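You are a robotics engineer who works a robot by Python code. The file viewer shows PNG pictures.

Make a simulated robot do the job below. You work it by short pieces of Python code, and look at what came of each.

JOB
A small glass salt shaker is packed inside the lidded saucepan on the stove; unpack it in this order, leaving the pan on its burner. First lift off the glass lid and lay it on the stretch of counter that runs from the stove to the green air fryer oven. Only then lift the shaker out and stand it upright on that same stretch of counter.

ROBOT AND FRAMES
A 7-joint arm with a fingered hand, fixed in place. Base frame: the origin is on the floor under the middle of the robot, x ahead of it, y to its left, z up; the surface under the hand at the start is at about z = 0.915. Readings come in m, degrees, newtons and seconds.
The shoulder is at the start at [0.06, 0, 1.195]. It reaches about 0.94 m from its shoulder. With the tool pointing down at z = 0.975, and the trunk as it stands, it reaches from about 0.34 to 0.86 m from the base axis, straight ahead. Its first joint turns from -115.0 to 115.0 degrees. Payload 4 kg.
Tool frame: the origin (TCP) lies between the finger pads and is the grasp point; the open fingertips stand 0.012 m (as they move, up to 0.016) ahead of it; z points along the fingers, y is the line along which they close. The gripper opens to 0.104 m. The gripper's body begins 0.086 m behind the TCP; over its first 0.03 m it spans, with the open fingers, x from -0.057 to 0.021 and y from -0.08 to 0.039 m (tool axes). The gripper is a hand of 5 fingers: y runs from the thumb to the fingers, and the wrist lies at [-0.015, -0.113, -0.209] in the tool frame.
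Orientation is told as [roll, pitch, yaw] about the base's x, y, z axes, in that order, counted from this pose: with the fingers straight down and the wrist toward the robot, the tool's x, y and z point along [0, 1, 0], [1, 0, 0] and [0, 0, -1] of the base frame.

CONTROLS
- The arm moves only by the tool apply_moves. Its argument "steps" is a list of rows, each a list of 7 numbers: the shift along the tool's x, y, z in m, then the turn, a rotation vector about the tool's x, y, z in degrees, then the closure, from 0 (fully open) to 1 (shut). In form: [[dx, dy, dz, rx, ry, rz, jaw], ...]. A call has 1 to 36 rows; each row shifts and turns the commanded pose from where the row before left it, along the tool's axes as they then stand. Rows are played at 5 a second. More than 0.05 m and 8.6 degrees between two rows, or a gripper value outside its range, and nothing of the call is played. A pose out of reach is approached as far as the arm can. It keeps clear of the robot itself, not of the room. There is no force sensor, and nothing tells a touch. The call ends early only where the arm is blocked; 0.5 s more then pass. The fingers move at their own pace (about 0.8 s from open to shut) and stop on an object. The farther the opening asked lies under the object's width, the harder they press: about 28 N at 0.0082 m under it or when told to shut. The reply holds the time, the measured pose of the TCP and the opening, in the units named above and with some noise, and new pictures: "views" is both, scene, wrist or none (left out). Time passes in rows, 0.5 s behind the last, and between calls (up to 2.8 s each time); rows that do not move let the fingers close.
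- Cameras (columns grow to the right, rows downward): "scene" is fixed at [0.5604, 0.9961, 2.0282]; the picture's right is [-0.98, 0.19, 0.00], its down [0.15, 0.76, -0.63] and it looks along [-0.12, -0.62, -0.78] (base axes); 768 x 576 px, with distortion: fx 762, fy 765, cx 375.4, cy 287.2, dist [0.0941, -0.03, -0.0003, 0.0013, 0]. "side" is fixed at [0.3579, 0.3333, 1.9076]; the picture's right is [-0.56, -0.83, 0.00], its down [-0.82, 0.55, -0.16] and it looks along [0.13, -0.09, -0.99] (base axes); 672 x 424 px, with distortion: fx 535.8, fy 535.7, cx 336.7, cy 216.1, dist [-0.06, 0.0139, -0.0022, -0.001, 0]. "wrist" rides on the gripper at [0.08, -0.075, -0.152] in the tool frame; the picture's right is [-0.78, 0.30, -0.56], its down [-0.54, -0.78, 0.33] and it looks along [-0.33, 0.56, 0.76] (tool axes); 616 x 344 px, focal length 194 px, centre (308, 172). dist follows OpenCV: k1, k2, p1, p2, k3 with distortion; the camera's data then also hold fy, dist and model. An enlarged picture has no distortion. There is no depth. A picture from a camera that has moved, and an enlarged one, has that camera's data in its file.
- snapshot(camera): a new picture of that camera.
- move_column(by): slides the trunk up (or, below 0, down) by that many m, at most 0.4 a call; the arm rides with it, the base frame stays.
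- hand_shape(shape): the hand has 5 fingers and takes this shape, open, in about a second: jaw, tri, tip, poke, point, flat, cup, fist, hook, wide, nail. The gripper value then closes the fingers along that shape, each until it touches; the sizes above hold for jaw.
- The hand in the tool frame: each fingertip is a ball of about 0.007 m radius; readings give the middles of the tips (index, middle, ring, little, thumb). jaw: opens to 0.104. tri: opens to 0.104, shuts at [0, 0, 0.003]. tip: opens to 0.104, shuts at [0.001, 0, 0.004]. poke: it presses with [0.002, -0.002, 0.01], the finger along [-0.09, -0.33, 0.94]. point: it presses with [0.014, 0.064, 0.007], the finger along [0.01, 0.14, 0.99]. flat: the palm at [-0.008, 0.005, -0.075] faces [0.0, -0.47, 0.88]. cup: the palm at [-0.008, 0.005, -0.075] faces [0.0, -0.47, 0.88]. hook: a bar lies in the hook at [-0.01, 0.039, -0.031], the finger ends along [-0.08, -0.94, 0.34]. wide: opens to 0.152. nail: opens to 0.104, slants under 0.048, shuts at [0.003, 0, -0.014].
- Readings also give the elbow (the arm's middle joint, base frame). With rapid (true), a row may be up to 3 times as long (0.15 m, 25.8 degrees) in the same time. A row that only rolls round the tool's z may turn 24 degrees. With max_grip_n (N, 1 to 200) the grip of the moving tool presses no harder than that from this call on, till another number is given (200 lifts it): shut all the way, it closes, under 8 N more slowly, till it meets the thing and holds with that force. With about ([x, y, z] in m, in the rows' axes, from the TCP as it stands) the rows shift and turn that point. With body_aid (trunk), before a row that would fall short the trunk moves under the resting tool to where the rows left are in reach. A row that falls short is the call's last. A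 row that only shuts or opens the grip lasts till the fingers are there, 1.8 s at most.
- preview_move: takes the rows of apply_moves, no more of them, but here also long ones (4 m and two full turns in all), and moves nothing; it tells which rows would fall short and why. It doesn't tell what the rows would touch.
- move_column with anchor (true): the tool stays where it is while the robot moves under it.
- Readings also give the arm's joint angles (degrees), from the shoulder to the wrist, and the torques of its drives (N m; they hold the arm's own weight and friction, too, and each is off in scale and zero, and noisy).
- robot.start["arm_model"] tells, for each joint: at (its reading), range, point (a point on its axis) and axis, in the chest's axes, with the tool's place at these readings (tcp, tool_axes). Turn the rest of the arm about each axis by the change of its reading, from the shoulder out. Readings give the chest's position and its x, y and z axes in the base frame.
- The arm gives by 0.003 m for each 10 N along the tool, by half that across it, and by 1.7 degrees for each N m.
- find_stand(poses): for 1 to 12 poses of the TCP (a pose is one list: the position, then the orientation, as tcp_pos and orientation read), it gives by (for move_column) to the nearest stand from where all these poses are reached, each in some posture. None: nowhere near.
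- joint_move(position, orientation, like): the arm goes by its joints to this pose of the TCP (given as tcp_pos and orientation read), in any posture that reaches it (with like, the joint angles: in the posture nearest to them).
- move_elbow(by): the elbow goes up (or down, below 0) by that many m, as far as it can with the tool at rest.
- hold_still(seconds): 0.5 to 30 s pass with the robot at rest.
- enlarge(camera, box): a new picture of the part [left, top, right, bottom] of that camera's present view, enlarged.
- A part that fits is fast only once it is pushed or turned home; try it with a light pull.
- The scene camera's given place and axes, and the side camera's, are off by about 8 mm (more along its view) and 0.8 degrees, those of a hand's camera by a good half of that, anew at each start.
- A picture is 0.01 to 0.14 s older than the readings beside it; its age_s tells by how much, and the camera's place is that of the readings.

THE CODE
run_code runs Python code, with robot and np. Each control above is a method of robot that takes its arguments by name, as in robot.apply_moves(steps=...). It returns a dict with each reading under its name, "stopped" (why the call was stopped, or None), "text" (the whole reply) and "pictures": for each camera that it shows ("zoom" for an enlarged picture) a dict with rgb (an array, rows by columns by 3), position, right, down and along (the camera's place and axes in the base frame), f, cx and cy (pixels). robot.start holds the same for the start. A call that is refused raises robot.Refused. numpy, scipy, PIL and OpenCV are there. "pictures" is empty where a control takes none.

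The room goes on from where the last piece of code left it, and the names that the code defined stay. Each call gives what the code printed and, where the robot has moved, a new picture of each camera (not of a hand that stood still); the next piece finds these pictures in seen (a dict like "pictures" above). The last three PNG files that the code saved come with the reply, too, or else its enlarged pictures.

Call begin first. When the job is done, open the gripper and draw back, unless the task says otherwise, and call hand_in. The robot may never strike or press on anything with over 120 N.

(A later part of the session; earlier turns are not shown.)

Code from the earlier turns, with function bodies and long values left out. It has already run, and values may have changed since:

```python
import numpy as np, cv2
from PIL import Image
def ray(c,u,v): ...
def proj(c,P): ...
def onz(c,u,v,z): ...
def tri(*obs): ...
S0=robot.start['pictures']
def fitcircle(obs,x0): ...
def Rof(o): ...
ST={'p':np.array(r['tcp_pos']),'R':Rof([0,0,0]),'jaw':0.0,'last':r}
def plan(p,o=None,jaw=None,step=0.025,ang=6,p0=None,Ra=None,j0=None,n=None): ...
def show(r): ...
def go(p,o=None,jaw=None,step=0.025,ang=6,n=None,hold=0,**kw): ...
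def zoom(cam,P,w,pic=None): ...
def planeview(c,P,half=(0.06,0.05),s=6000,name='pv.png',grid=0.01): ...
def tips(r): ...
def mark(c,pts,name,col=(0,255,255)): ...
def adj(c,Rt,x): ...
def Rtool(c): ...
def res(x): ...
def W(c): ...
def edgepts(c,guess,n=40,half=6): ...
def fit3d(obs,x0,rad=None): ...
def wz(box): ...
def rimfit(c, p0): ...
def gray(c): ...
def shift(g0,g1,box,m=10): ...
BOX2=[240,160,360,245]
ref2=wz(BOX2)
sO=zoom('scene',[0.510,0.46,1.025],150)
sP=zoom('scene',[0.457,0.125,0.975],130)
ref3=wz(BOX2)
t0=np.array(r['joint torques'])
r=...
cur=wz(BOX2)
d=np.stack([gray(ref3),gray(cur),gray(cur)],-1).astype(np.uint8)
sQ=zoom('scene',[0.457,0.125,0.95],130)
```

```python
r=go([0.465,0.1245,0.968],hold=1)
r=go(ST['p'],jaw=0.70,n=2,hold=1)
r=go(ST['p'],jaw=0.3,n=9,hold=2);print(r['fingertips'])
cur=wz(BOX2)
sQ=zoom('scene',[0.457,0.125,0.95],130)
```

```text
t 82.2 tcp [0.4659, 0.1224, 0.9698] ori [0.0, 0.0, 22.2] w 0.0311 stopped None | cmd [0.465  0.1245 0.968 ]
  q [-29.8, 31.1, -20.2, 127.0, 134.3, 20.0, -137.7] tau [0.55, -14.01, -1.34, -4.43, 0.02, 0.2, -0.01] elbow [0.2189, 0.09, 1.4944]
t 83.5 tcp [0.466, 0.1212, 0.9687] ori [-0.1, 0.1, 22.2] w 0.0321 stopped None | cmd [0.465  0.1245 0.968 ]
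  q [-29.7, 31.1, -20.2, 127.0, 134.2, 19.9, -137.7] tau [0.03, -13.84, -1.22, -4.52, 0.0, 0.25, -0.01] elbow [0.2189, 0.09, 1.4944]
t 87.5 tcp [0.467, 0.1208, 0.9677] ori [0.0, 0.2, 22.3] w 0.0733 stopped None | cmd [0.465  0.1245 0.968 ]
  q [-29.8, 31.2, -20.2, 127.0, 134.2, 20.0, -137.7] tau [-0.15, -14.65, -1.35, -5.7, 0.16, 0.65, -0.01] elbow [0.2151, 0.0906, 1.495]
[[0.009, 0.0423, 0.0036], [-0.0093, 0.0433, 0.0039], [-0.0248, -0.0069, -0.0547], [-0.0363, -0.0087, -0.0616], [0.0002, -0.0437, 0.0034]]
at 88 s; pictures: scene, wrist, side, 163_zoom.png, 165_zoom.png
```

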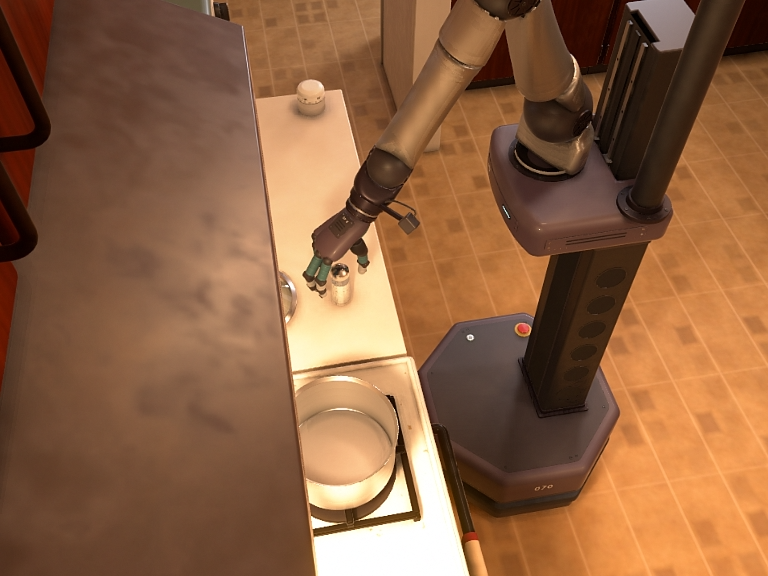

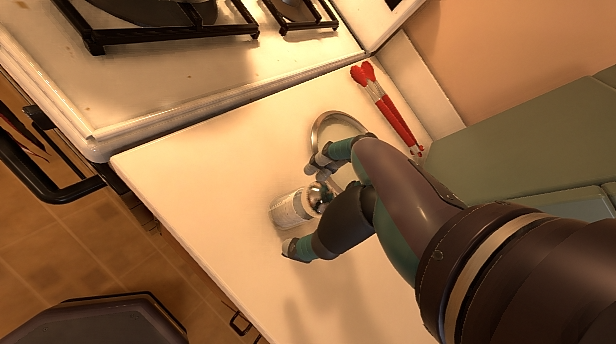

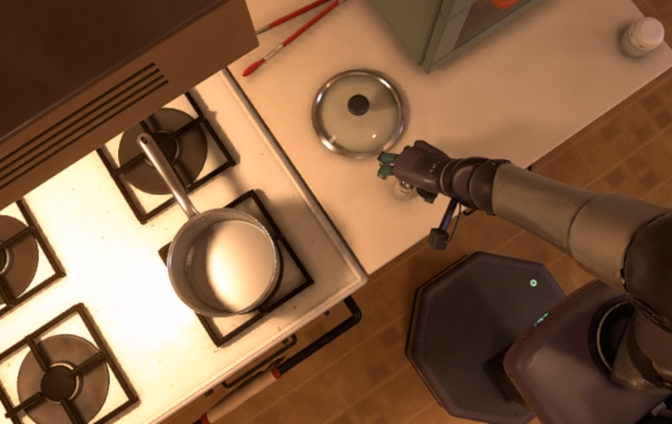

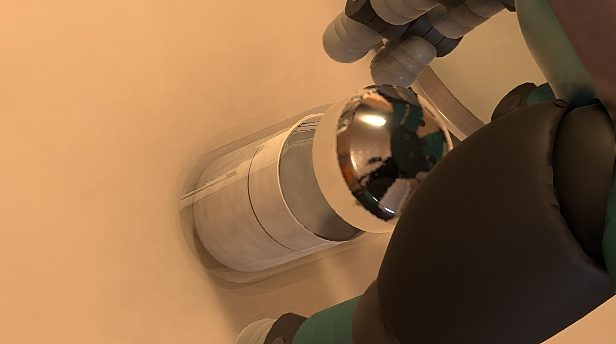

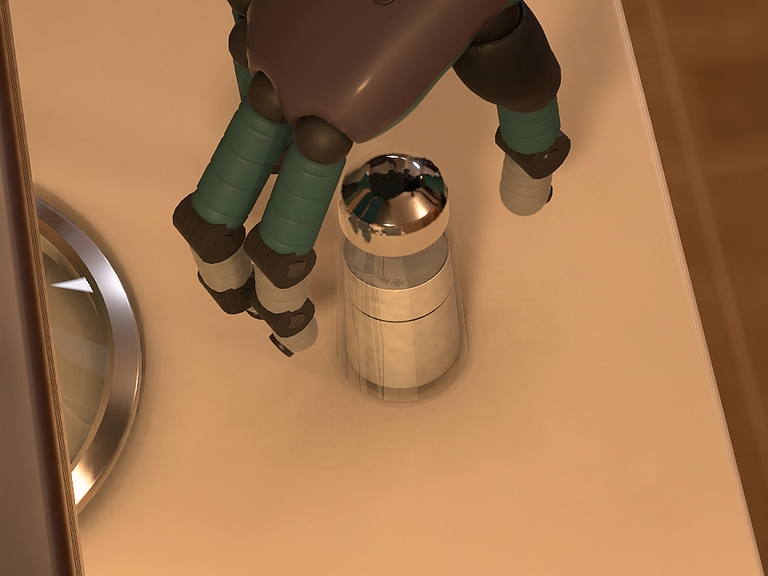

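```python
r=go([0.465,0.1245,1.07],step=0.008,hold=1)
r=go([0.47,0.08,1.25],[0,0,5],jaw=0.0,step=0.02)
robot.hold_still(seconds=2)
e=robot.snapshot(camera='side')['pictures']['side']
d=np.stack([gray(S0['side']),gray(e),gray(e)],-1).astype(np.uint8);Image.fromarray(d).save('a.png')
sR=zoom('scene',[0.48,0.25,0.95],330);Image.fromarray(sR['rgb']).save('b.png')
wR=zoom('wrist',[0.54,0.12,0.93],300);Image.fromarray(wR['rgb']).save('c.png')
```

```text
t 90.7 tcp [0.466, 0.1194, 1.0707] ori [0.0, 0.1, 22.3] w 0.0733 stopped None | cmd [0.465  0.1245 1.07  ]
  q [-21.0, 12.4, -10.3, 124.9, 53.8, 10.5, -61.1] tau [-0.66, -11.92, -0.59, -9.44, 0.04, -0.25, 0.02] elbow [0.1308, 0.0257, 1.5374]
t 93.3 tcp [0.4706, 0.0752, 1.2507] ori [0.1, 0.0, 5.1] w 0.096 stopped None | cmd [0.47 0.08 1.25]
  q [-41.3, -7.3, -28.9, 109.8, -11.1, 40.2, 12.4] tau [0.11, -5.29, 0.98, -12.75, -0.19, -0.65, 0.01] elbow [0.0259, -0.0283, 1.5402]
at 96 s; pictures: scene, wrist, side, a.png, b.png, c.png
```

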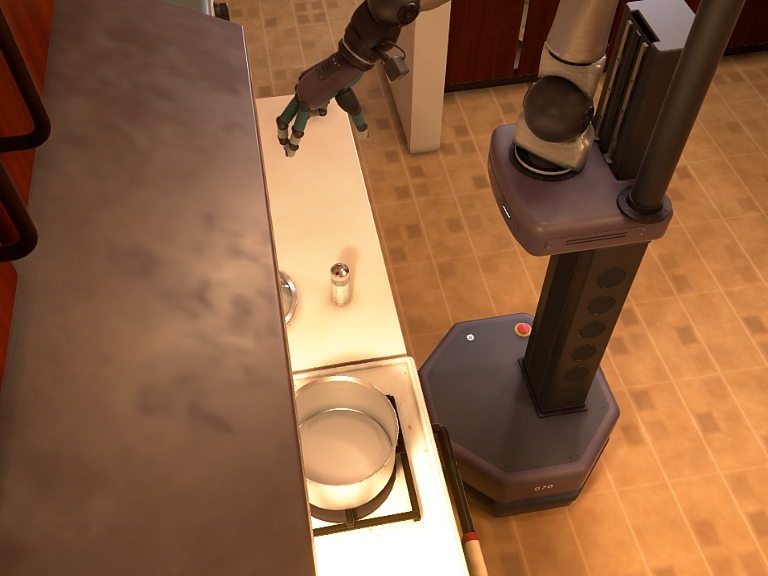

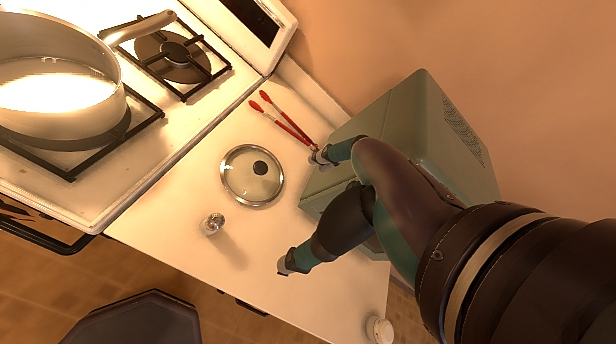

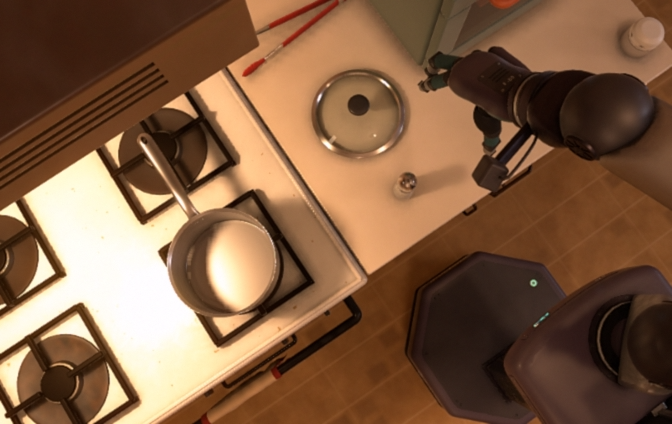

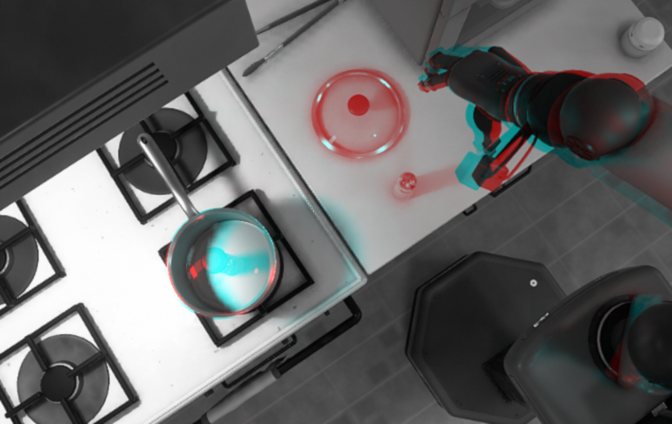

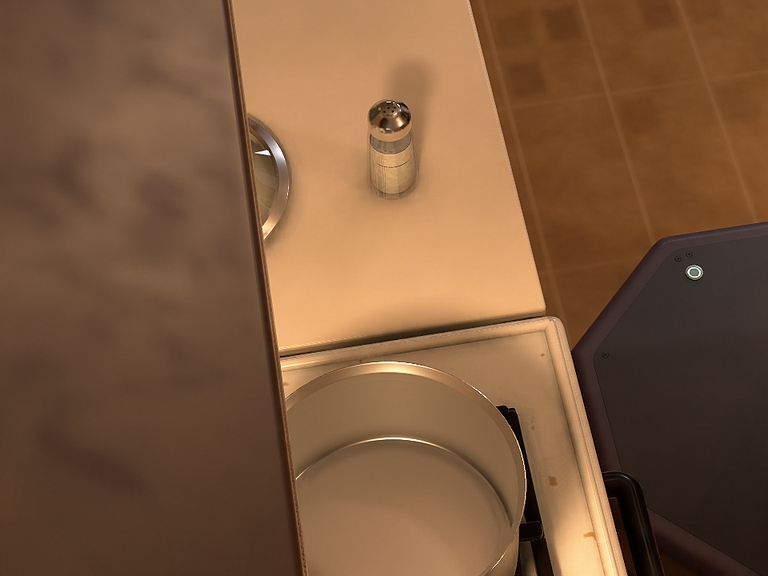

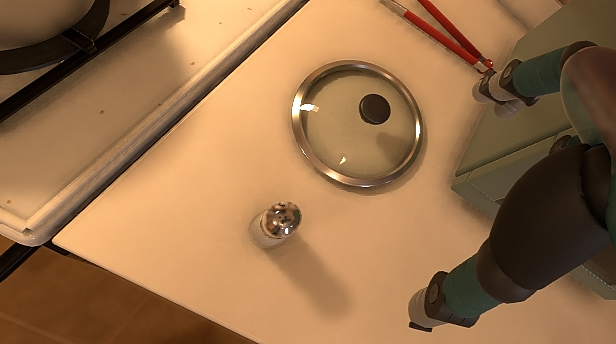

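Request:
hand_in()

```text
Handed in.
```

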